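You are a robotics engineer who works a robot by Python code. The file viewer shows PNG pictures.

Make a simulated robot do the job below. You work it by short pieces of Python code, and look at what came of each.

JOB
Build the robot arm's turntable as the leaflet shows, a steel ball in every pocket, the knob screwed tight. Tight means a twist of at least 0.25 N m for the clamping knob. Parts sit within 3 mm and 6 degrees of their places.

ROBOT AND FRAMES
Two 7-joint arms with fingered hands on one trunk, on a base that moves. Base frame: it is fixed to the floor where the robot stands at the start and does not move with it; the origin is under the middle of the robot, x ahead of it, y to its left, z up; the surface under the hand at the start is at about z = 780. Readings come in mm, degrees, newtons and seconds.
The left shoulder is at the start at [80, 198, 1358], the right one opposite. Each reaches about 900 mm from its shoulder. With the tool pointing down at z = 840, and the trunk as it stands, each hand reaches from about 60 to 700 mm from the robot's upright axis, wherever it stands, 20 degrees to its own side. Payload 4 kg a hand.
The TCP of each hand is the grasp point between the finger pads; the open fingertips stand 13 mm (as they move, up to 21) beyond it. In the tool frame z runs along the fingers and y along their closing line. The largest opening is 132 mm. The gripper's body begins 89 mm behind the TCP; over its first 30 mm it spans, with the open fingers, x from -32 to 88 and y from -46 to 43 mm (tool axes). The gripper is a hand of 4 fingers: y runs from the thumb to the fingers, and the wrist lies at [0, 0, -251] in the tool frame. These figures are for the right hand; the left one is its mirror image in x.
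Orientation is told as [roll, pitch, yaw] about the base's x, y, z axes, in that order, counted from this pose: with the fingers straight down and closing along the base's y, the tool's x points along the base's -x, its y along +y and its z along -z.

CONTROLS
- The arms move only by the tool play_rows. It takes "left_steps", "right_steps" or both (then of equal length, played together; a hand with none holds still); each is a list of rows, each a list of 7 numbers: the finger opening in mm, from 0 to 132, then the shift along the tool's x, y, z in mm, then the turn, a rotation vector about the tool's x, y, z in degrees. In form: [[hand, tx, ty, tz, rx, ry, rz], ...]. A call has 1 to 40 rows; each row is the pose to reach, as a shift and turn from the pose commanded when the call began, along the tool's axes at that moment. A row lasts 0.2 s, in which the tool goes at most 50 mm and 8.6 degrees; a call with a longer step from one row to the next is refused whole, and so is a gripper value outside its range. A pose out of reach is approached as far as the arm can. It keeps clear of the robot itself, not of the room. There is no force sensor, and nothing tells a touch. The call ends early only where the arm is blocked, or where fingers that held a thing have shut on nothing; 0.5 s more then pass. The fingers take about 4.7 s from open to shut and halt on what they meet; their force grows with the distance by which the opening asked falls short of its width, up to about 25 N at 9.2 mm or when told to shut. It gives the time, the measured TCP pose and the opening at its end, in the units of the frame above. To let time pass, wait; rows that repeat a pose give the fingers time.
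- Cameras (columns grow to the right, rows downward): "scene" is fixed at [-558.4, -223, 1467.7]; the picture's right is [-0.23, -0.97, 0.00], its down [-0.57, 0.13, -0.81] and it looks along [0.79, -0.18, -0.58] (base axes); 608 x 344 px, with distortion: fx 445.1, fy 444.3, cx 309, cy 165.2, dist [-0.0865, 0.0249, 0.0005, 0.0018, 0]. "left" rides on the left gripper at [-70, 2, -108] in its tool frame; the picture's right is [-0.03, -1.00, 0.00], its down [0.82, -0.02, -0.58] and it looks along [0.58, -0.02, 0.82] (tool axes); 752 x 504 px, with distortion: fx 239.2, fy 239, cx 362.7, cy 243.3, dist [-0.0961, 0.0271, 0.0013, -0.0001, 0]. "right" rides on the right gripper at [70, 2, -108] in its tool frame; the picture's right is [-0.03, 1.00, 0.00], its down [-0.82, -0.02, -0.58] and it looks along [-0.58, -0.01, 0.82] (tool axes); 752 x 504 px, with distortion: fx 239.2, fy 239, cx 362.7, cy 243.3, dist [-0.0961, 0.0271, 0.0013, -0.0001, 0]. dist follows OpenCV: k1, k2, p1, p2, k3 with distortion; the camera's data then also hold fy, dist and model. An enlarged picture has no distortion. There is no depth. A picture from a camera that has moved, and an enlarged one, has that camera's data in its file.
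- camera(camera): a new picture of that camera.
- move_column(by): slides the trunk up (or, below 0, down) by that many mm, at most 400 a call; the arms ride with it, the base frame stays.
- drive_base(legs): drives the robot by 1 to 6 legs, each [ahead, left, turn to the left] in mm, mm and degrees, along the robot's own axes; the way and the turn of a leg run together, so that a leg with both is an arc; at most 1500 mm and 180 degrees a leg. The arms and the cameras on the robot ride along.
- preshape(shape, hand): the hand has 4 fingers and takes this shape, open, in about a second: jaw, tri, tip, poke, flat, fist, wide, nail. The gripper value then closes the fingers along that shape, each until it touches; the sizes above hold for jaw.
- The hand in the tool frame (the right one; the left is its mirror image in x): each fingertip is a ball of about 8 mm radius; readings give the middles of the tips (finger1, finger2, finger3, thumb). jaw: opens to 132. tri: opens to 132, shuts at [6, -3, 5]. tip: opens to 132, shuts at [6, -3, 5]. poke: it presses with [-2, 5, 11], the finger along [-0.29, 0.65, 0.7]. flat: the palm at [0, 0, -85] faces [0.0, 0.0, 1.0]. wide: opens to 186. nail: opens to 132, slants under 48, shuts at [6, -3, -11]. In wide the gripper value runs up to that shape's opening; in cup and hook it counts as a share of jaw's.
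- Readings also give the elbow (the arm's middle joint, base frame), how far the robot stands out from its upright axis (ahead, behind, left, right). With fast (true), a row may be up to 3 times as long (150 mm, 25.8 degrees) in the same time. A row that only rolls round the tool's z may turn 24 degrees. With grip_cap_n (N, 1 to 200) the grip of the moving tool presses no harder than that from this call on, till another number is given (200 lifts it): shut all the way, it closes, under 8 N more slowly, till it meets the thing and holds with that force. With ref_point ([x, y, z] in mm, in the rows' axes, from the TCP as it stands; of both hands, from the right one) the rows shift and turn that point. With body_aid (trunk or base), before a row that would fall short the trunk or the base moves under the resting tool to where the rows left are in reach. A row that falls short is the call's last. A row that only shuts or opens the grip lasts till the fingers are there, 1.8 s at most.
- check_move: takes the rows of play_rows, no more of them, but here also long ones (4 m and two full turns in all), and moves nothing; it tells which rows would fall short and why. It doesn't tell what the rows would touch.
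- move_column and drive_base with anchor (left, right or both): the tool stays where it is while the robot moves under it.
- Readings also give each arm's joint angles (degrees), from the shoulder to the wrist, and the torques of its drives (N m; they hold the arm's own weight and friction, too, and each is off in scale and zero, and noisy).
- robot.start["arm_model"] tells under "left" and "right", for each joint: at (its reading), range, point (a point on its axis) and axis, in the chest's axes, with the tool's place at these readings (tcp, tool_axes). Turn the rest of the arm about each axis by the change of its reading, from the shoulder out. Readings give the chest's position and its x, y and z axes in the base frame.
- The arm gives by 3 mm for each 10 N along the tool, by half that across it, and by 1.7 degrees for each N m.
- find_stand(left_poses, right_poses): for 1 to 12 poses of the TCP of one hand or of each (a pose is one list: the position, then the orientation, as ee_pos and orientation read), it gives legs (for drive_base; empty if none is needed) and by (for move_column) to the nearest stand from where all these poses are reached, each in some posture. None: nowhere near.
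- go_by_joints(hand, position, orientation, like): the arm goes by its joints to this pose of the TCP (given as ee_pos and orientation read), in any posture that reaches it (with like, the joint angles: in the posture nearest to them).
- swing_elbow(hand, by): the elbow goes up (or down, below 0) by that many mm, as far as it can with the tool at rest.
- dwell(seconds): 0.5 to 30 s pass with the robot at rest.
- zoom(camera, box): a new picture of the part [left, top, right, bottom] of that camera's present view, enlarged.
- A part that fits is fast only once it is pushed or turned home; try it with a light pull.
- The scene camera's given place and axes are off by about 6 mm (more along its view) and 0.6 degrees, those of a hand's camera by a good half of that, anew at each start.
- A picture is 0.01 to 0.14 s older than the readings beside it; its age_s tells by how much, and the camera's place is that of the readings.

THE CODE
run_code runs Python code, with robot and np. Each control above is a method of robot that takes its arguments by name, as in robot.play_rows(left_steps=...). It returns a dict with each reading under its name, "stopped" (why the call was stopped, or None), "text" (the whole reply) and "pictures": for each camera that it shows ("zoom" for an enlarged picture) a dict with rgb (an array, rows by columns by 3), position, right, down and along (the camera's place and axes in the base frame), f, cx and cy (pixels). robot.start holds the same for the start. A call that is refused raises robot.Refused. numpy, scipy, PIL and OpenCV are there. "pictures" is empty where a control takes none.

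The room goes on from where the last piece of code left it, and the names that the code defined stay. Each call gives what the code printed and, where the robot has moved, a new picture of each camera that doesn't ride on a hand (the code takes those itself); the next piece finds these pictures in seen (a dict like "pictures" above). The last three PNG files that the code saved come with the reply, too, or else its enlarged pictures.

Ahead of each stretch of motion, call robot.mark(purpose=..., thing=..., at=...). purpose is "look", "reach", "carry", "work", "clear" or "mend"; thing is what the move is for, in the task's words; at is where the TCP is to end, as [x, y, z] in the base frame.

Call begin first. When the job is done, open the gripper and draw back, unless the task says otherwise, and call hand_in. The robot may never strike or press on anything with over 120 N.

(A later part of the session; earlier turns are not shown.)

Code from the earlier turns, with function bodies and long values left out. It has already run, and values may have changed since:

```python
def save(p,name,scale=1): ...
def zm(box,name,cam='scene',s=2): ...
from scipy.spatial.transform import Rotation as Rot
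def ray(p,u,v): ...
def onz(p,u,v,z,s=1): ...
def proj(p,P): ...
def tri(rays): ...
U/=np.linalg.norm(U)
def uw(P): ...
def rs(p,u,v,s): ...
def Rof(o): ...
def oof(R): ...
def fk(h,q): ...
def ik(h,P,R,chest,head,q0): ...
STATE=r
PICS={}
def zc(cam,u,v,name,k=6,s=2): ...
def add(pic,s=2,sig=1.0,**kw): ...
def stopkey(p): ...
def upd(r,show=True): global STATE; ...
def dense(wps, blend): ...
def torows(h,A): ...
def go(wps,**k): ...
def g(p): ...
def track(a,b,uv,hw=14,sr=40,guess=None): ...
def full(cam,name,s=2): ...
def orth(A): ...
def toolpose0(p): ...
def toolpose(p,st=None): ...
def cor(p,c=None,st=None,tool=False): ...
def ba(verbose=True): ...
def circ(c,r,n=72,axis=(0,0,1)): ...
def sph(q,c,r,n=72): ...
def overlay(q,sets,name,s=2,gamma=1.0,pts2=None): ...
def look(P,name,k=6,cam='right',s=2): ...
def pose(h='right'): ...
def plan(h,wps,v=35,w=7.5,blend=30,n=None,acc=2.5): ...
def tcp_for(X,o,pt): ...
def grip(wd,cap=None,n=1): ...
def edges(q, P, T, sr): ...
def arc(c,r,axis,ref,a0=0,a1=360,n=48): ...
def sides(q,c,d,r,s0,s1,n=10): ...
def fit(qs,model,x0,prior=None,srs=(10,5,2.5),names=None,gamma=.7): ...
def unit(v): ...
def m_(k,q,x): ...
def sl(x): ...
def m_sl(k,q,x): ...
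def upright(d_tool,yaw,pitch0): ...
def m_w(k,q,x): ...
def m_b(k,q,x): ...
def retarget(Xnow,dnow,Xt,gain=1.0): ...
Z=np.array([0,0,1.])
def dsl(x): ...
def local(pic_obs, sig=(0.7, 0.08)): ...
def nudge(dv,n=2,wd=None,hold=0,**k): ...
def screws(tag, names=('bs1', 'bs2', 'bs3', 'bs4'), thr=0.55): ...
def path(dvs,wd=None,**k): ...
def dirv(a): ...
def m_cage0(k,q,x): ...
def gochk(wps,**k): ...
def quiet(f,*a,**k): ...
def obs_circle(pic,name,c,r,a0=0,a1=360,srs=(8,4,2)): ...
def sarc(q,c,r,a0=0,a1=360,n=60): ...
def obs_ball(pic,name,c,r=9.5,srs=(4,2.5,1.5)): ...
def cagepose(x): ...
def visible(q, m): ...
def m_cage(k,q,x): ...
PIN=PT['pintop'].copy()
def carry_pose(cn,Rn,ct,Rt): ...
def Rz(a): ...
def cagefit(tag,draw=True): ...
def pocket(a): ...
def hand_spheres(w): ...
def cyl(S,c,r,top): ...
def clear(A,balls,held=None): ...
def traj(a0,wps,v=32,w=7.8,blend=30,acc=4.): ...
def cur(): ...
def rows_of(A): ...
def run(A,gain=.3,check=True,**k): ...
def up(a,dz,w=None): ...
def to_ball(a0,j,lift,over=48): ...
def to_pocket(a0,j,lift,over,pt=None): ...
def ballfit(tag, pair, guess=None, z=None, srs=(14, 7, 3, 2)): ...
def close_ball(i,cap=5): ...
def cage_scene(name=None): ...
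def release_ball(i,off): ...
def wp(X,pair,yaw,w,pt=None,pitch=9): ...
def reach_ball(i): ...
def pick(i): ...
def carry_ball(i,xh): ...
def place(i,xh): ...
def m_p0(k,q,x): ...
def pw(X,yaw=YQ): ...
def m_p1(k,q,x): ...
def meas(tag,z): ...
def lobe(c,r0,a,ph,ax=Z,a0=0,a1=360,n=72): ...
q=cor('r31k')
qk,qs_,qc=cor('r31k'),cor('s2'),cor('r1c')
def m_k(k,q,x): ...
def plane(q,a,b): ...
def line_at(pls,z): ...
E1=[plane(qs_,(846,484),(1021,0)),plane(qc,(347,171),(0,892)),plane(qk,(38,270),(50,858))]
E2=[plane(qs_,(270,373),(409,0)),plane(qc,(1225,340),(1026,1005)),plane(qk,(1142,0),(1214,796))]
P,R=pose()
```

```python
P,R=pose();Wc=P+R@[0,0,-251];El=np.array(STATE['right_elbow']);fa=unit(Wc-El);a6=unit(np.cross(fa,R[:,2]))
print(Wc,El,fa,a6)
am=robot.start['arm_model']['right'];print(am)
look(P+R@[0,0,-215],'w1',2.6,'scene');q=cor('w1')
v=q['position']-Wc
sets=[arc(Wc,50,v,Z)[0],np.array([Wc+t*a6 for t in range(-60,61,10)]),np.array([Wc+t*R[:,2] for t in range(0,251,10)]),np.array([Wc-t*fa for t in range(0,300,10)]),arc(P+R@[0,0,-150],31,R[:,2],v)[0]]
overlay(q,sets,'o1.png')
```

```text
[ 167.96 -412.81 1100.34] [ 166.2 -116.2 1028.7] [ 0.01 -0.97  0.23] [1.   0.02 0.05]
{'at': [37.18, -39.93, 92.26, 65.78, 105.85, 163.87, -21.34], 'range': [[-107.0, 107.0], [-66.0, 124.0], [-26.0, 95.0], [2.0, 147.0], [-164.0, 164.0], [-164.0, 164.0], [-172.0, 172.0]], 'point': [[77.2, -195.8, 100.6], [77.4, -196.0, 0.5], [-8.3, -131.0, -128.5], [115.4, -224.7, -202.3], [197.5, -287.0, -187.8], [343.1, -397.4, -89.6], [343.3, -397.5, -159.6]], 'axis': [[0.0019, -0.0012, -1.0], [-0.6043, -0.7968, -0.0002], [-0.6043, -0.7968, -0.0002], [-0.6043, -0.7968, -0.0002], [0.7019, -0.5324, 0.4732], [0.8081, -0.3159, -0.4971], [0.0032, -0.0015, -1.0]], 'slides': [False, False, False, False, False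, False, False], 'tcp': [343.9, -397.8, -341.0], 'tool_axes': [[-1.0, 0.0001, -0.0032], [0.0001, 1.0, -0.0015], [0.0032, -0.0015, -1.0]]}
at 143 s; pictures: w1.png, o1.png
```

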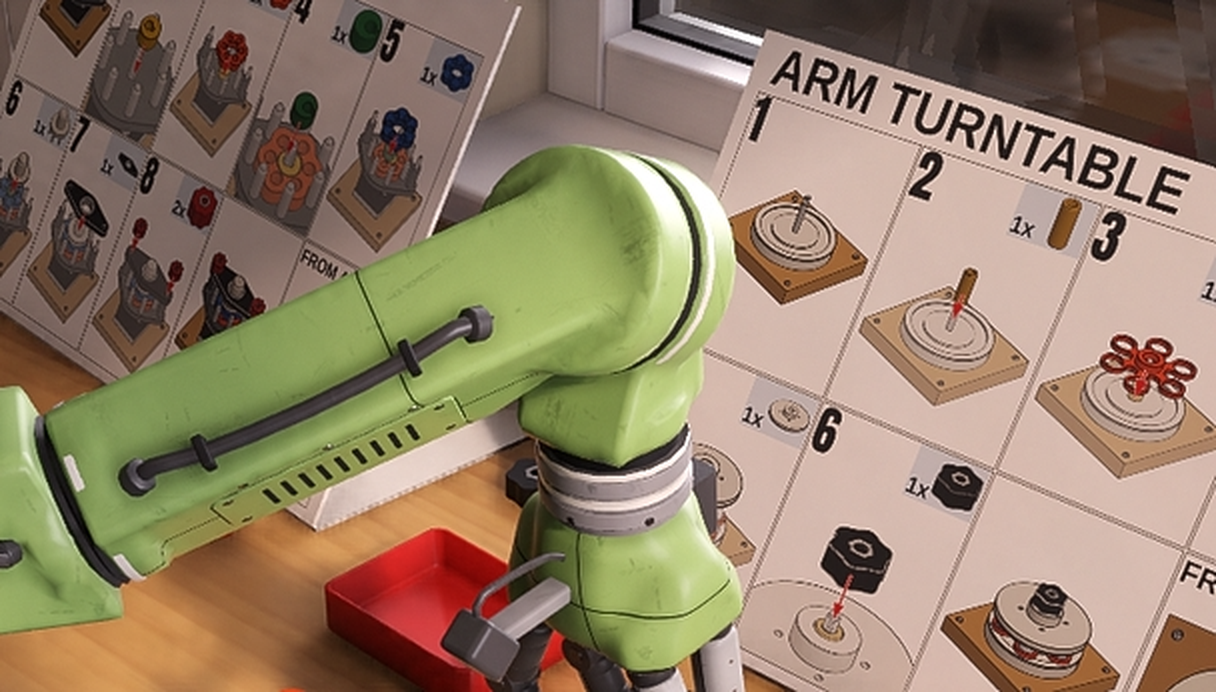

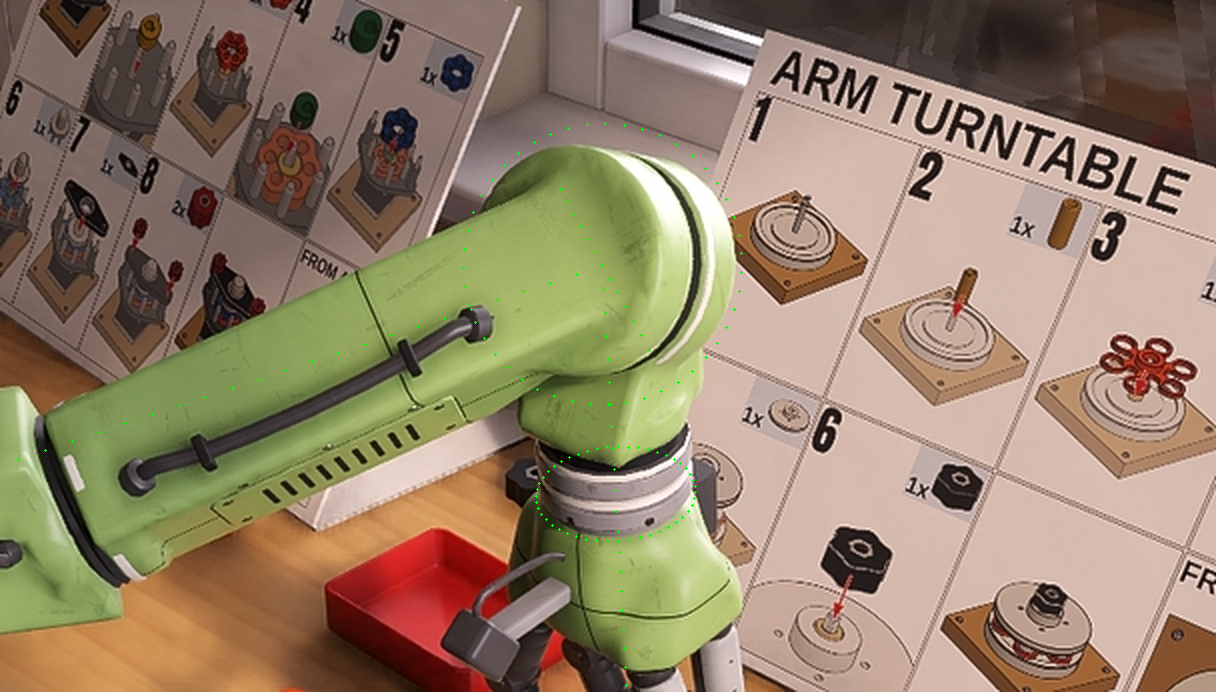

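```python
q=cor('w1')
def on_edge(E,uv):
    a=line_at(E,785)[0];b=line_at(E,1030)[0];return tri([(a,unit(b-a)),rs(q,*uv,2)])
print(on_edge(E1,(767,30)),on_edge(E2,(520,6)))
L1a,L1b=np.array([435.5,-469,784.7]),on_edge(E1,(767,30))[0];L2a,L2b=np.array([512.5,-344.5,785]),on_edge(E2,(520,6))[0]
def sheet(a,b,sg,L):
    d=unit(b-a);h=unit(np.cross(d,Z))*sg;n=np.cross(d,h)
    return np.array([a+(b-a)*t+h*s for t in np.linspace(0,1,70) for s in np.r_[np.arange(0,60,4),np.arange(60,L,10)]]),h
S1,h1=sheet(L1a,L1b,1,380);S2,h2=sheet(L2a,L2b,-1,400);print(h1,h2)
from scipy.spatial import cKDTree
T1,T2=cKDTree(S1),cKDTree(S2)
def body(w):
    S=[s for s in hand_spheres(w)[:-2]]
    for x in(-22,0,22):
        for y in(-36,-18,0,18,36):
            for z in(-95,-105): S.append([x,y,z,12])
    for y in(-18,0,18): S.append([0,y,-120,28])
    for z in(-138,-150,-165,-180): S.append([0,0,z,32])
    S+=[[0,0,-205,42],[0,0,-251,51],[72,0,-110,21],[50,0,-118,12],[-34,-10,-135,14],[-34,10,-135,14]]
    return np.array(S,float)
def lclear(A):
    m=[99,99,None,None]
    for a in np.atleast_2d(A):
        S=body(a[6]);X=S[:,:3]@Rof(a[3:6]).T+a[:3]
        for i,T in enumerate((T1,T2)):
            d=T.query(X)[0]-S[:,3]
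            if d.min()<m[i]: m[i]=round(float(d.min()),1);m[i+2]=S[d.argmin()][:3]
    return m
KN=np.array([525,-473,794.5])
for yaw in(-67,-37,-7):
    for lean in(0,3,5):
        Rl=Rot.from_rotvec(np.radians(lean)*np.cross(Z,dirv(195))).as_matrix()@Rof([0,0,yaw]);o=oof(Rl)
        print('4tip',yaw,lean,lclear(np.r_[tcp_for(KN-[0,0,4],o,[0,0,5]),o,30]))
for p in(6,9,12,15): print('pair',p,lclear(wp(KN-[0,0,4],1,-37,42,pitch=p)))
for p in(0,3): print('rear',p,lclear(wp(KN-[0,0,4],-1,-37,42,pitch=p)))
```

```text
(array([ 521.51, -592.13, 1044.49]), [np.float64(0.41344483241629426), np.float64(0.41344483241629426)]) (array([ 579.7 , -475.25, 1046.37]), [np.float64(1.0951700668441309), np.float64(1.0951700668440063)])
[-0.82 -0.57  0.  ] [ 0.89  0.46 -0.  ]
4tip -67 0 [15.7, 2.1, array([ 18., -50., -42.]), array([   0.,    0., -251.])]
4tip -67 3 [13.3, 15.0, array([ 18., -50., -42.]), array([   0.,    0., -251.])]
4tip -67 5 [10.4, 22.3, array([ -22.,  -36., -105.]), array([  22.,   36., -105.])]
4tip -37 0 [14.0, 2.1, array([ 18. , -44. , -63.5]), array([   0.,    0., -251.])]
4tip -37 3 [10.9, 15.0, array([ 18. , -44. , -63.5]), array([   0.,    0., -251.])]
4tip -37 5 [9.0, 23.6, array([ 18. , -44. , -63.5]), array([   0.,    0., -251.])]
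4tip -7 0 [18.7, 2.1, array([  22.,  -36., -105.]), array([   0.,    0., -251.])]
4tip -7 3 [13.3, 15.0, array([  22.,  -36., -105.]), array([   0.,    0., -251.])]
4tip -7 5 [9.9, 23.1, array([  22.,  -36., -105.]), array([ -22.,   36., -105.])]
pair 6 [18.8, 7.6, array([ 18. , -47. , -63.5]), array([   0.,    0., -205.])]
pair 9 [16.4, 13.7, array([ 18. , -47. , -63.5]), array([   0.,    0., -205.])]
pair 12 [14.1, 16.1, array([ 18. , -47. , -63.5]), array([   0.,   18., -120.])]
pair 15 [12.1, 15.8, array([ 18. , -47. , -63.5]), array([   0.,   18., -120.])]
rear 0 [-1.4, 15.5, array([ 18., -56., -42.]), array([   0.,    0., -205.])]
rear 3 [0.2, 5.7, array([ 18., -56., -42.]), array([   0.,    0., -251.])]
at 143 s; pictures: none, as the robot has not moved
```

```python
last=None
for k,p in PICS.items():
    if p.get('cam')=='right' and 'tips' in p:
        t=np.array(p['tips'])
        if last is None or np.abs(t-last).max()>2.5: print(k,t[:,1],t[:,0],t[:,2])
        last=t
def kp(X,w,yaw=-7,lean=2.5,az=185):
    o=oof(Rot.from_rotvec(np.radians(lean)*np.cross(Z,dirv(az))).as_matrix()@Rof([0,0,yaw]));return np.r_[tcp_for(np.array(X,float),o,[0,0,5]),o,w]
for az in(160,175,190,205):
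    for ln in(2,3):
        print(az,ln,[lclear(kp(KN+[0,0,dz-3.5],30,lean=ln,az=az))[:2] for dz in(0,20,40)])
```

```text
r1a [ 74.2  73.8 -74.3 -74.1] [ 18.1 -17.6 -17.5  18.2] [5.6 5.4 5.2 5. ]
r3 [ 32.4  33.2 -33.2 -32.9] [ 17.3 -17.6 -18.2  18.1] [4.8 4.7 4.6 4.7]
r5 [ 21.4   9.9 -22.2 -22.7] [ 17.9 -17.9 -17.8  18.1] [ 5.2 -0.9  4.9  4.7]
r6 [ 21.4  23.9 -22.2 -22.7] [ 17.9 -17.8 -17.8  18.1] [5.2 6.2 4.9 4.7]
r10 [15.4  5.4 -4.9 -9.4] [ 17.7 -17.9 -18.2  18.2] [5.4 3.7 5.1 4.3]
r17 [ 23.7  24.  -23.4 -24. ] [ 18.3 -18.1 -18.3  18.5] [4.9 5.  5.4 4.8]
r18 [ 29.7  29.6 -29.3 -30.7] [ 17.7 -17.8 -17.9  18. ] [6.7 5.7 6.3 5.2]
r19 [ 27.7  27.6 -28.1 -27.2] [ 17.6 -18.2 -17.7  18.2] [5.6 5.2 5.2 4.9]
r20 [  8.1   6.4  -8.2 -10.1] [ 17.7 -18.3 -17.9  19.9] [2.1 2.1 1.6 2. ]
r21 [ 27.7  27.7 -28.5 -28. ] [ 17.5 -17.7 -18.2  19.3] [5.1 4.8 4.3 5.3]
r22 [ 23.2   3.7  -8.2 -21.1] [ 18.8 -18.3 -18.4  19.1] [4.8 5.  5.  5.3]
r27 [ 28.2  27.3 -26.6 -27.3] [ 17.  -18.  -18.2  18.6] [5.2 4.6 4.6 5.3]
rb0a [ 22.4  23.  -21.9 -22.8] [ 18.2 -18.8 -18.1  18.2] [5.1 4.6 5.  4.4]
rb0b [ 14.7   5.3  -6.2 -15.3] [ 17.7 -17.8 -18.   18.3] [4.4 4.5 4.7 4.6]
rb0f [ 21.6  20.9 -20.8 -21.5] [ 18.7 -18.1 -17.9  17.7] [4.7 4.6 4.8 6.5]
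rb1b [ 16.8   6.9  -5.8 -14.1] [ 18.1 -18.1 -18.4  18.2] [5.1 4.3 5.6 5.2]
rb1f [ 22.4  20.7 -21.6 -22. ] [ 18.3 -18.2 -18.   18.6] [4.8 5.4 4.4 4.8]
rb2a [ 22.7  23.3 -21.4 -23.6] [ 17.8 -18.  -18.5  17.5] [5.6 5.  5.3 6.4]
rb2b [  7.2  17.4 -14.8  -5.7] [ 18.1 -18.4 -18.2  18.2] [4.4 4.6 4.9 4.7]
rb2f [ 21.   20.8 -22.2 -21. ] [ 18.2 -16.6 -17.6  18.1] [6.1 5.3 6.6 5. ]
rb3b [  7.2  14.6 -15.7  -4.4] [ 17.7 -18.5 -18.   18.2] [4.4 4.3 4.6 5.1]
rb3f [ 20.9  22.3 -21.9 -21.3] [ 17.9 -17.9 -17.8  18.1] [5.6 5.6 5.3 4.7]
rb4b [ 18.5   5.5  -6.2 -12.3] [ 17.8 -17.8 -17.6  17.4] [3.2 4.1 3.9 4.5]
rb4f [ 24.   20.5 -21.3 -21.7] [ 18.  -18.1 -18.6  17.8] [5.1 4.8 5.2 4.6]
rb5b [ 16.1   6.1  -6.  -14.6] [ 17.3 -18.3 -18.   19.1] [5.  5.2 4.2 5.4]
rb5f [ 21.7  20.4 -21.1 -22.8] [ 17.5 -17.6 -17.9  18.7] [4.8 5.  5.  5. ]
r30 [ 33.   32.7 -33.6 -33.2] [ 18.3 -18.1 -18.1  17.9] [6.4 5.1 6.2 5.1]
r33 [ 23.9   8.5  -2.6 -25.5] [ 18.2 -18.3 -17.9  18.7] [5.5 5.6 5.2 4.6]
160 2 [[16.7, 10.3], [17.7, 11.4], [16.9, 3.7]]
160 3 [[15.7, 13.7], [17.0, 11.0], [16.0, 4.0]]
175 2 [[15.9, 10.9], [16.9, 12.1], [16.6, 4.5]]
175 3 [[14.4, 15.1], [15.8, 12.1], [15.6, 5.2]]
190 2 [[15.3, 10.9], [16.3, 12.8], [16.4, 5.2]]
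190 3 [[13.5, 15.3], [14.8, 13.3], [15.3, 6.2]]
205 2 [[15.0, 10.5], [15.8, 13.6], [16.4, 5.9]]
205 3 [[13.1, 14.6], [14.1, 14.4], [15.4, 7.1]]
at 143 s; pictures: none, as the robot has not moved
```

```python
KG=KN+[0,0,-3.5]
def kq(d,dz,w=30,az=130): return kp(KG+d*dirv(az)+[0,0,dz],w,lean=2.5,az=195)
for az in(115,125,135,145):
    print(az,[lclear(kq(d,dz,30,az))[:2] for d,dz in((0,18),(15,26),(30,34),(60,48),(100,62))])
a=cur();a[6]=45
w1=up(a,36);w1[4]=-3
w2=np.r_[330,-395,890,0,0,-28,34]
A=traj(a,[w1,w2,kq(105,66),kq(25,32),kq(0,18)],v=28,blend=25,acc=5)
print(A.round(0));print(lclear(A));print(robot.check_move(right_steps=rows_of(A))['text'])
print(clear(A[:7],{}))
```

```text
115 [[15.1, 14.2], [17.5, 2.5], [17.1, -1.8], [35.8, -0.2], [70.6, 21.0]]
125 [[15.1, 14.2], [14.9, 4.9], [11.9, 2.8], [29.0, 9.9], [62.8, 32.8]]
135 [[15.1, 14.2], [12.3, 7.5], [6.7, 7.7], [21.1, 19.1], [49.9, 46.0]]
145 [[15.1, 14.2], [9.8, 10.0], [1.6, 12.7], [13.7, 27.7], [36.8, 57.5]]
[[ 183. -435.  854.   -0.   -6.  -57.   45.]
 [ 183. -435.  866.   -0.   -5.  -57.   45.]
 [ 193. -432.  884.   -0.   -3.  -55.   44.]
 [ 218. -425.  888.   -0.   -2.  -50.   42.]
 [ 244. -418.  888.   -0.   -2.  -45.   40.]
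 [ 269. -411.  889.   -0.   -1.  -40.   39.]
 [ 295. -405.  889.   -0.   -1.  -35.   37.]
 [ 320. -398.  889.    0.   -0.  -30.   35.]
 [ 346. -395.  886.    0.   -0.  -25.   34.]
 [ 372. -394.  881.    0.   -1.  -21.   33.]
 [ 397. -394.  875.    0.   -1.  -17.   32.]
 [ 423. -393.  870.    1.   -2.  -13.   31.]
 [ 449. -395.  863.    1.   -2.   -9.   30.]
 [ 469. -407.  854.    1.   -2.   -7.   30.]
 [ 485. -426.  844.    1.   -2.   -7.   30.]
 [ 500. -444.  833.    1.   -2.   -7.   30.]
 [ 513. -459.  824.    1.   -2.   -7.   30.]
 [ 521. -468.  818.    1.   -2.   -7.   30.]
 [ 524. -472.  815.    1.   -2.   -7.   30.]
 [ 525. -473.  814.    1.   -2.   -7.   30.]]
[10.6, 4.6, array([ 18., -50., -42.]), array([-18.,  50., -42.])]
every row is in reach
right fingertips at the last pose, as now bent (base frame): [[510.0, -448.0, 808.0], [544.0, -468.0, 809.0], [542.0, -479.0, 809.0], [504.0, -496.0, 807.0]]
{'sleeve': 13.6}
at 143 s; pictures: scene
```

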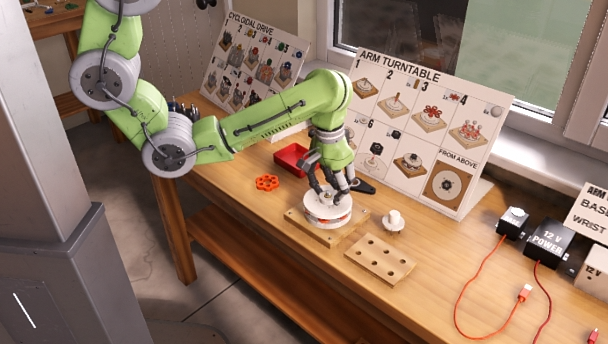

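```python
for yaw in(-67,-37,-7,10):
    print('yaw',yaw)
    for d,dz in((0,0),(0,18),(15,20),(30,26),(45,34),(60,42),(80,52)):
        best=[]
        for lat in (np.arange(-16,17,2) if d else [0]):
            for ln,az in ((2.5,195),(3,205),(4,205)):
                c=lclear(kp(KG+d*dirv(135)+lat*dirv(45)+[0,0,dz],27,yaw,ln,az));best.append((min(c[:2]),int(lat),ln,az))
        print('  ',d,dz,max(best),max(b for b in best if b[2]==2.5))
```

```text
yaw -67
   0 0 (13.8, 0, 3, 205) (13.0, 0, 2.5, 195)
   0 18 (13.0, 0, 2.5, 195) (13.0, 0, 2.5, 195)
   15 20 (7.7, 4, 4, 205) (6.7, 2, 2.5, 195)
   30 26 (8.4, 4, 4, 205) (8.1, 2, 2.5, 195)
   45 34 (10.4, -4, 2.5, 195) (10.4, -4, 2.5, 195)
   60 42 (17.3, -10, 2.5, 195) (17.3, -10, 2.5, 195)
   80 52 (32.0, -14, 4, 205) (31.6, -16, 2.5, 195)
yaw -37
   0 0 (11.9, 0, 2.5, 195) (11.9, 0, 2.5, 195)
   0 18 (9.4, 0, 2.5, 195) (9.4, 0, 2.5, 195)
   15 20 (10.0, 6, 3, 205) (8.8, 4, 2.5, 195)
   30 26 (11.7, 2, 4, 205) (11.0, 0, 2.5, 195)
   45 34 (10.4, 0, 3, 205) (9.7, 0, 2.5, 195)
   60 42 (13.1, -6, 4, 205) (12.5, -8, 2.5, 195)
   80 52 (25.5, -10, 2.5, 195) (25.5, -10, 2.5, 195)
yaw -7
   0 0 (13.1, 0, 3, 205) (13.0, 0, 2.5, 195)
   0 18 (14.2, 0, 2.5, 195) (14.2, 0, 2.5, 195)
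   15 20 (11.3, 0, 4, 205) (10.5, -2, 2.5, 195)
   30 26 (9.4, 2, 3, 205) (8.8, 2, 2.5, 195)
   45 34 (10.5, 2, 4, 205) (10.3, 0, 2.5, 195)
   60 42 (19.6, 0, 4, 205) (19.1, 0, 2.5, 195)
   80 52 (34.1, -4, 3, 205) (33.9, -4, 2.5, 195)
yaw 10
   0 0 (17.5, 0, 4, 205) (13.0, 0, 2.5, 195)
   0 18 (15.3, 0, 4, 205) (12.6, 0, 2.5, 195)
   15 20 (14.6, -4, 2.5, 195) (14.6, -4, 2.5, 195)
   30 26 (15.9, 2, 4, 205) (15.8, -2, 2.5, 195)
   45 34 (18.3, 4, 2.5, 195) (18.3, 4, 2.5, 195)
   60 42 (23.7, 6, 3, 205) (23.5, 6, 2.5, 195)
   80 52 (35.1, 6, 4, 205) (35.1, 4, 2.5, 195)
at 143 s; pictures: none, as the robot has not moved
```

```python
def kq(d,dz,yaw=-7,lat=0,w=27): return kp(KG+d*dirv(135)+lat*dirv(45)+[0,0,dz],w,yaw,2.5,195)
a=cur();a[6]=45
w1=up(a,36);w1[4]=-3
w2=np.r_[330,-395,885,0,0,-20,31]
def slow(A,Z_):  # re-time: fast in the open, slow in the gap
    A=np.vstack([Z_,A]);d=np.linalg.norm(A[:,:2]-KN[:2],axis=1);v=np.interp(d,[30,130],[.4,1]);s=np.r_[0,np.cumsum(2/(v[1:]+v[:-1]))];n=int(np.ceil(s[-1]));t=np.linspace(0,s[-1],n+1)[1:]
    return np.stack([np.interp(t,s,A[:,j]) for j in range(7)],1)
A=slow(traj(a,[w1,w2,kq(100,54,6,4),kq(45,33,6,3),kq(22,22,5,-2),kq(0,18)],v=28,blend=18,acc=3),a)
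print(A.round(0));c=lclear(A);print(c)
assert min(c[:2])>10
robot.mark(purpose='clear',thing='top plate',at=[float(v) for v in w1[:3]])
grip(45)
if STATE['right_grip_width']<41: grip(45)
look(PIN,'s39',6,'scene')
robot.mark(purpose='reach',thing='knob',at=[float(v) for v in kq(0,0)[:3]])
r=run(A)
full('right','r40');look(PIN,'s40',6,'scene');look(KN+[0,0,120],'s40k',2.6,'scene')
```

```text
[[ 183. -435.  859.   -0.   -5.  -57.   45.]
 [ 187. -434.  882.   -0.   -3.  -56.   45.]
 [ 211. -427.  886.   -0.   -2.  -50.   42.]
 [ 237. -420.  886.   -0.   -2.  -43.   40.]
 [ 263. -413.  886.   -0.   -1.  -37.   37.]
 [ 289. -406.  886.   -0.   -1.  -30.   35.]
 [ 315. -399.  885.   -0.   -0.  -24.   32.]
 [ 342. -396.  881.    0.   -0.  -18.   31.]
 [ 368. -396.  875.    0.   -1.  -12.   30.]
 [ 394. -397.  867.    0.   -1.   -7.   29.]
 [ 420. -398.  860.    0.   -2.   -2.   28.]
 [ 444. -400.  853.    0.   -2.    3.   27.]
 [ 462. -408.  846.    0.   -2.    5.   27.]
 [ 476. -419.  840.    0.   -2.    6.   27.]
 [ 486. -430.  834.    0.   -2.    6.   27.]
 [ 494. -440.  828.    0.   -2.    6.   27.]
 [ 501. -449.  823.    0.   -2.    5.   27.]
 [ 507. -456.  820.    1.   -2.    3.   27.]
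 [ 513. -462.  818.    1.   -2.    1.   27.]
 [ 518. -467.  816.    1.   -2.   -2.   27.]
 [ 520. -469.  815.    1.   -2.   -4.   27.]
 [ 523. -471.  815.    1.   -2.   -5.   27.]
 [ 524. -472.  814.    1.   -2.   -6.   27.]
 [ 524. -473.  814.    1.   -2.   -7.   27.]
 [ 525. -473.  814.    1.   -2.   -7.   27.]]
[13.8, 10.1, array([ 18. , -48.5, -42. ]), array([ -22.,   36., -105.])]
t 144.9 stopped None pos [180.5, -434.4, 851.0] ori [-0.1, -5.9, -56.5] grip 52.0 
 tips [[18.0, 41.0, 3.7], [-17.8, 29.5, 5.4], [-18.5, -29.9, 4.9], [17.9, -34.2, 4.9]] 
 q [72.0, -24.0, 38.1, 96.7, 133.7, 134.0, 7.7] tau [-0.77, 4.64, 6.94, 5.41, -0.12, -0.06, 0.0] chest z 1334.2
t 150.6 stopped None pos [523.8, -473.1, 813.2] ori [1.2, -2.1, -7.2] grip 27.0 
 tips [[18.6, 21.7, 4.6], [-17.6, 21.4, 4.9], [-17.5, -22.0, 4.9], [18.0, -22.3, 5.1]] 
 q [28.7, 21.1, 19.9, 54.1, 144.0, 115.3, 12.1] tau [-0.36, 15.02, 10.69, 6.12, -0.18, -0.14, -0.03] chest z 1334.1
25 rows; err [-0.41  0.14 -0.62] [ 0.29  0.1  -0.12]
at 151 s; pictures: scene, r40.png, s40.png, s40k.png
```

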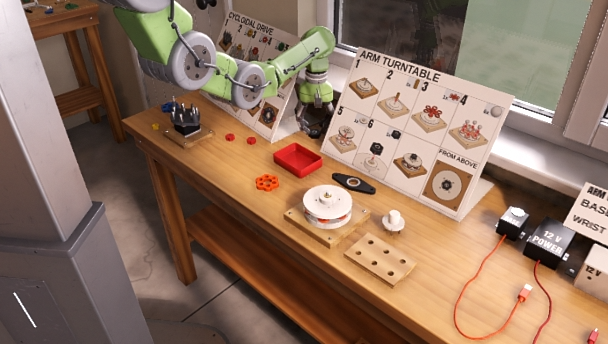

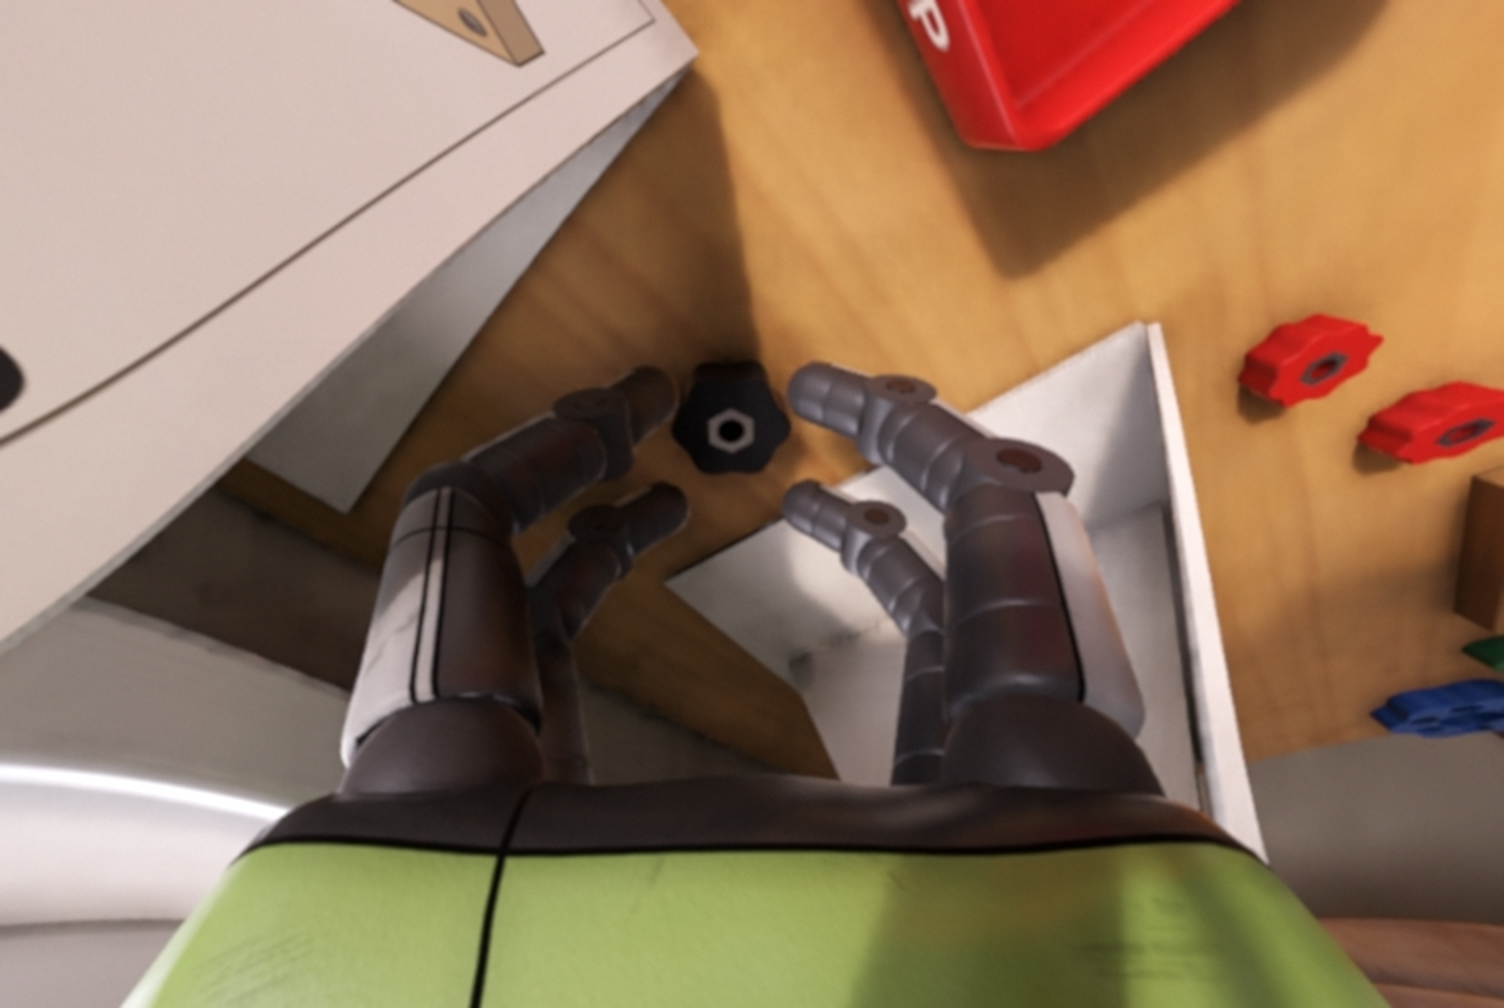

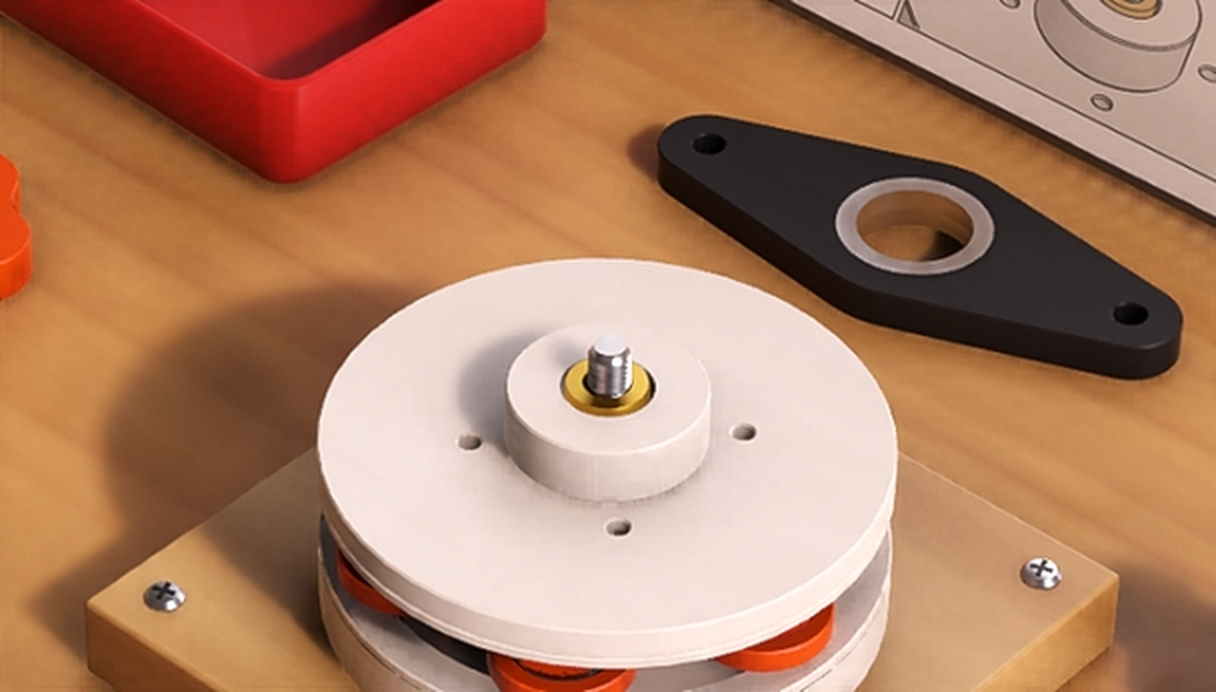

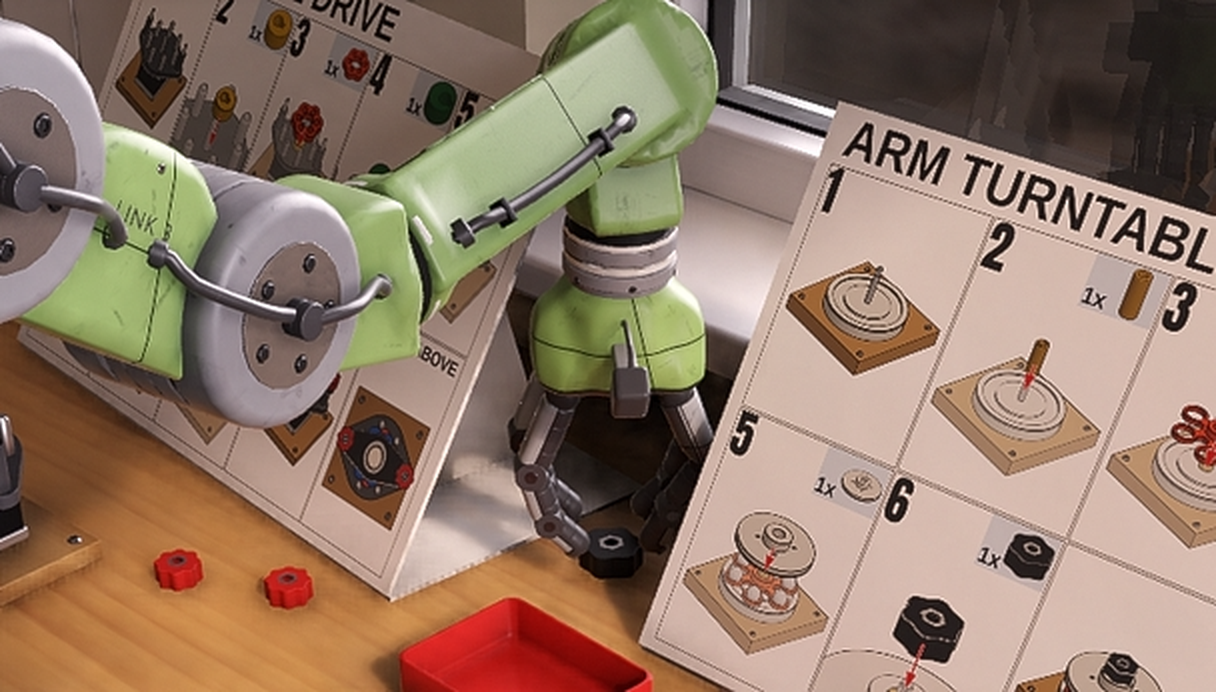

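```python
look(KN,'k40',5);q=cor('k40')
def m_k2(k,q,x):
    c=x[:3];az=np.degrees(np.arctan2(*(q['position']-c)[1::-1]))
    return [lobe(c,x[3],x[4],x[5]),lobe(np.r_[c[:2],c[2]-x[6]],x[3],x[4],x[5],Z,az-38,az+38,20),arc(c,x[7],Z,U,0,360,24)]
xk=fit([q],m_k2,[*KN,16.83,1.2,23,14,4.1],prior=[3,3,3,.01,1,10,3,1],srs=(12,5,2.5),names=['o1.png'],gamma=.5)
print('bottom z',xk[2]-xk[6]);P,R=pose();print(R.T@(xk[:3]-P))
```

```text
fit [ 523.87 -473.43  796.1    16.83    1.22   22.93   12.82    4.14] median px 0.2 n 116
bottom z 783.2833085236146
[ 1.1  -0.93 17.22]
at 151 s; pictures: k40.png, o1.png
```

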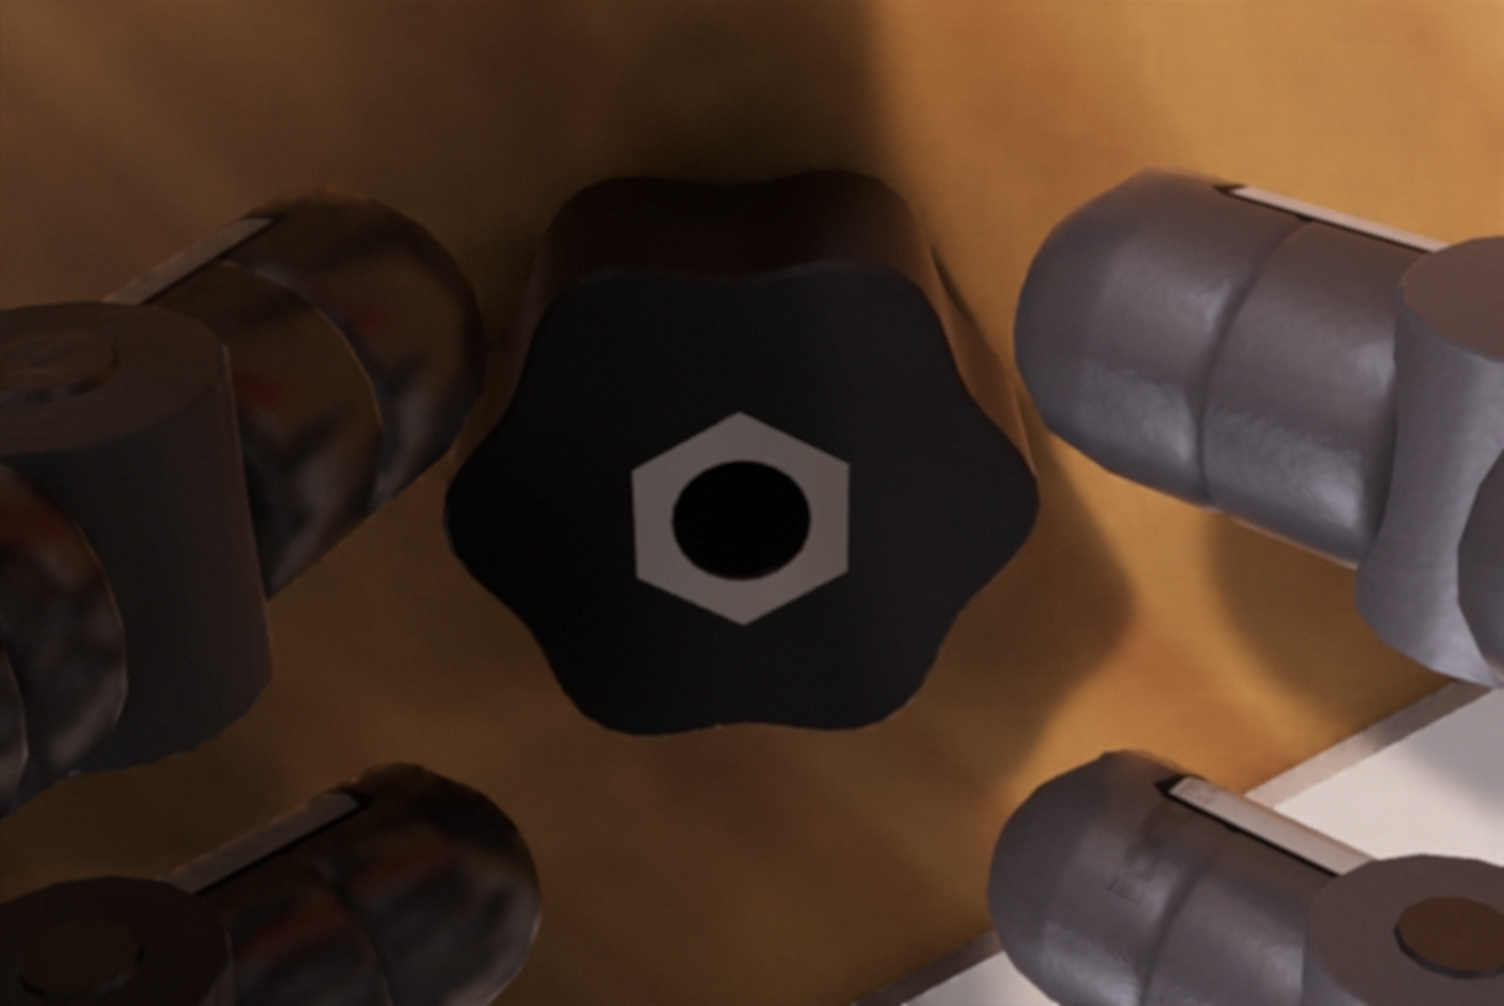

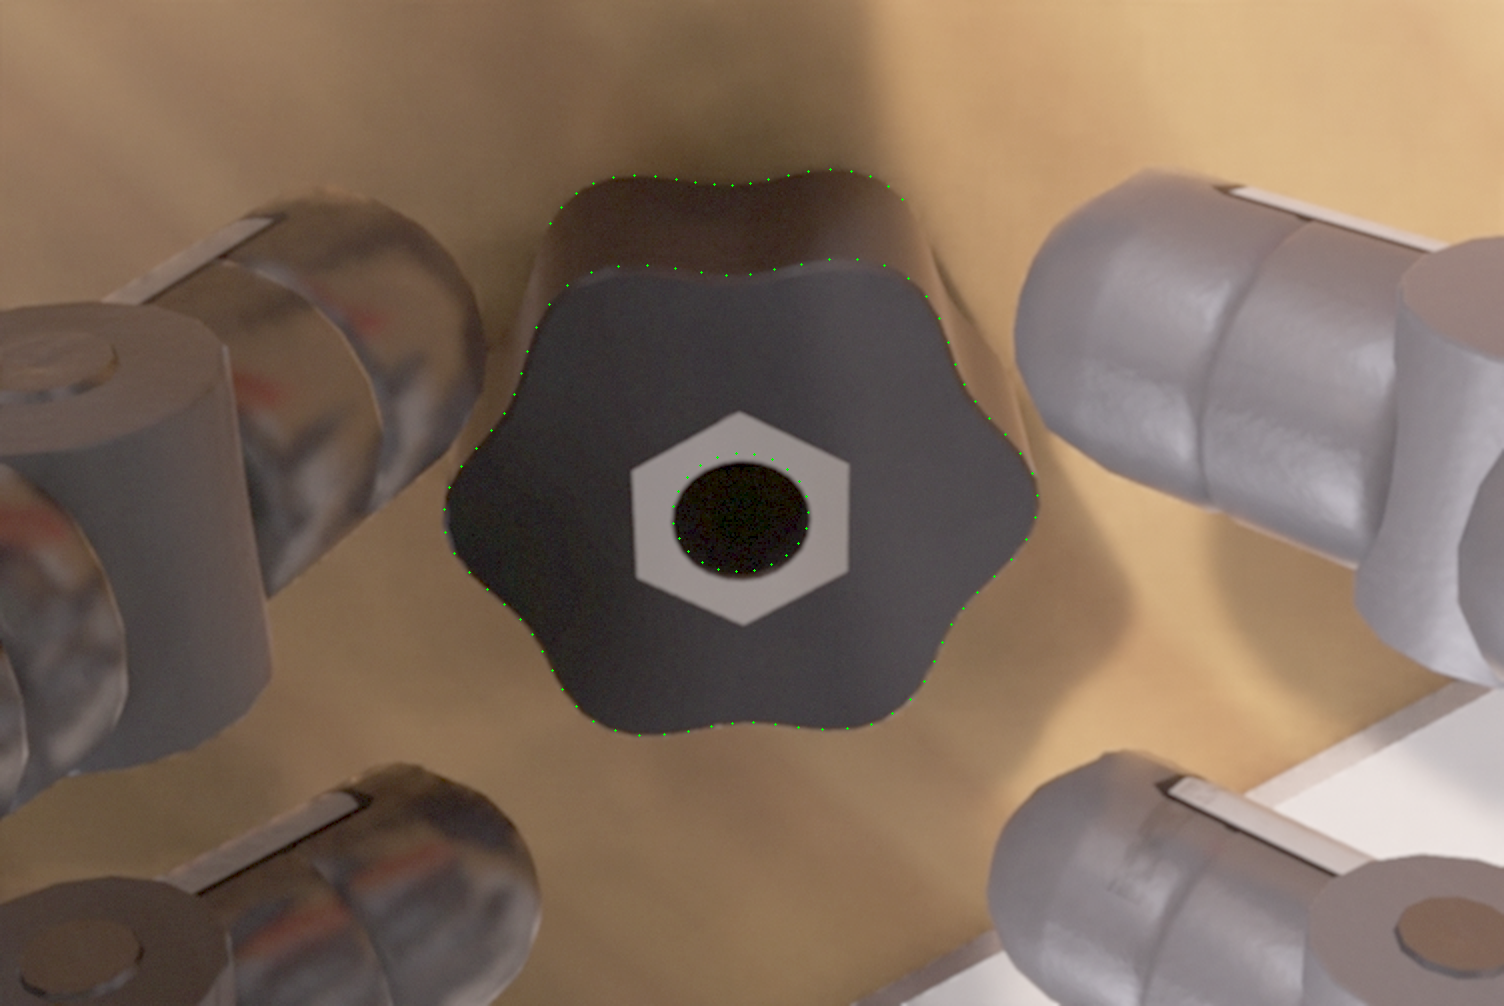

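```python
g_=kp([524.5,-473.7,791.3],27,-7,2.2,195)
print(lclear(g_))
r=run(traj(cur(),[g_],v=6,acc=2.5),gain=0)
look(KN,'k41',5);q=cor('k41')
xk=fit([q],m_k2,[*xk[:3],16.83,1.2,23,13,4.1],prior=[3,3,3,.01,1,10,3,1],srs=(12,5,2.5),names=['o1.png'],gamma=.5)
print('bottom z',xk[2]-xk[6]);P,R=pose();print(R.T@(xk[:3]-P))
look(KN,'s41',6,'scene');overlay(cor('s41'),[],'o2.png',gamma=.55)
```

```text
[14.0, 12.3, array([  22.,  -36., -105.]), array([   0.,    0., -251.])]
t 152.3 stopped None pos [524.8, -474.9, 796.5] ori [0.7, -2.0, -7.2] grip 27.0 
 tips [[18.6, 21.7, 4.6], [-17.6, 21.4, 4.9], [-17.5, -22.0, 4.9], [18.0, -22.3, 5.1]] 
 q [28.6, 22.4, 17.3, 52.5, 145.9, 110.9, 14.4] tau [-0.48, 15.5, 10.02, 5.99, -0.25, -0.19, -0.01] chest z 1334.1
5 rows; err [ 0.81 -1.75  0.35] [-0.07 -0.03 -0.14]
fit [ 523.75 -474.36  795.68   16.83    1.22   23.04   12.75    4.18] median px 0.26 n 116
bottom z 782.9353290984802
[1.54 0.95 0.92]
at 152 s; pictures: scene, o1.png, s41.png, o2.png
```

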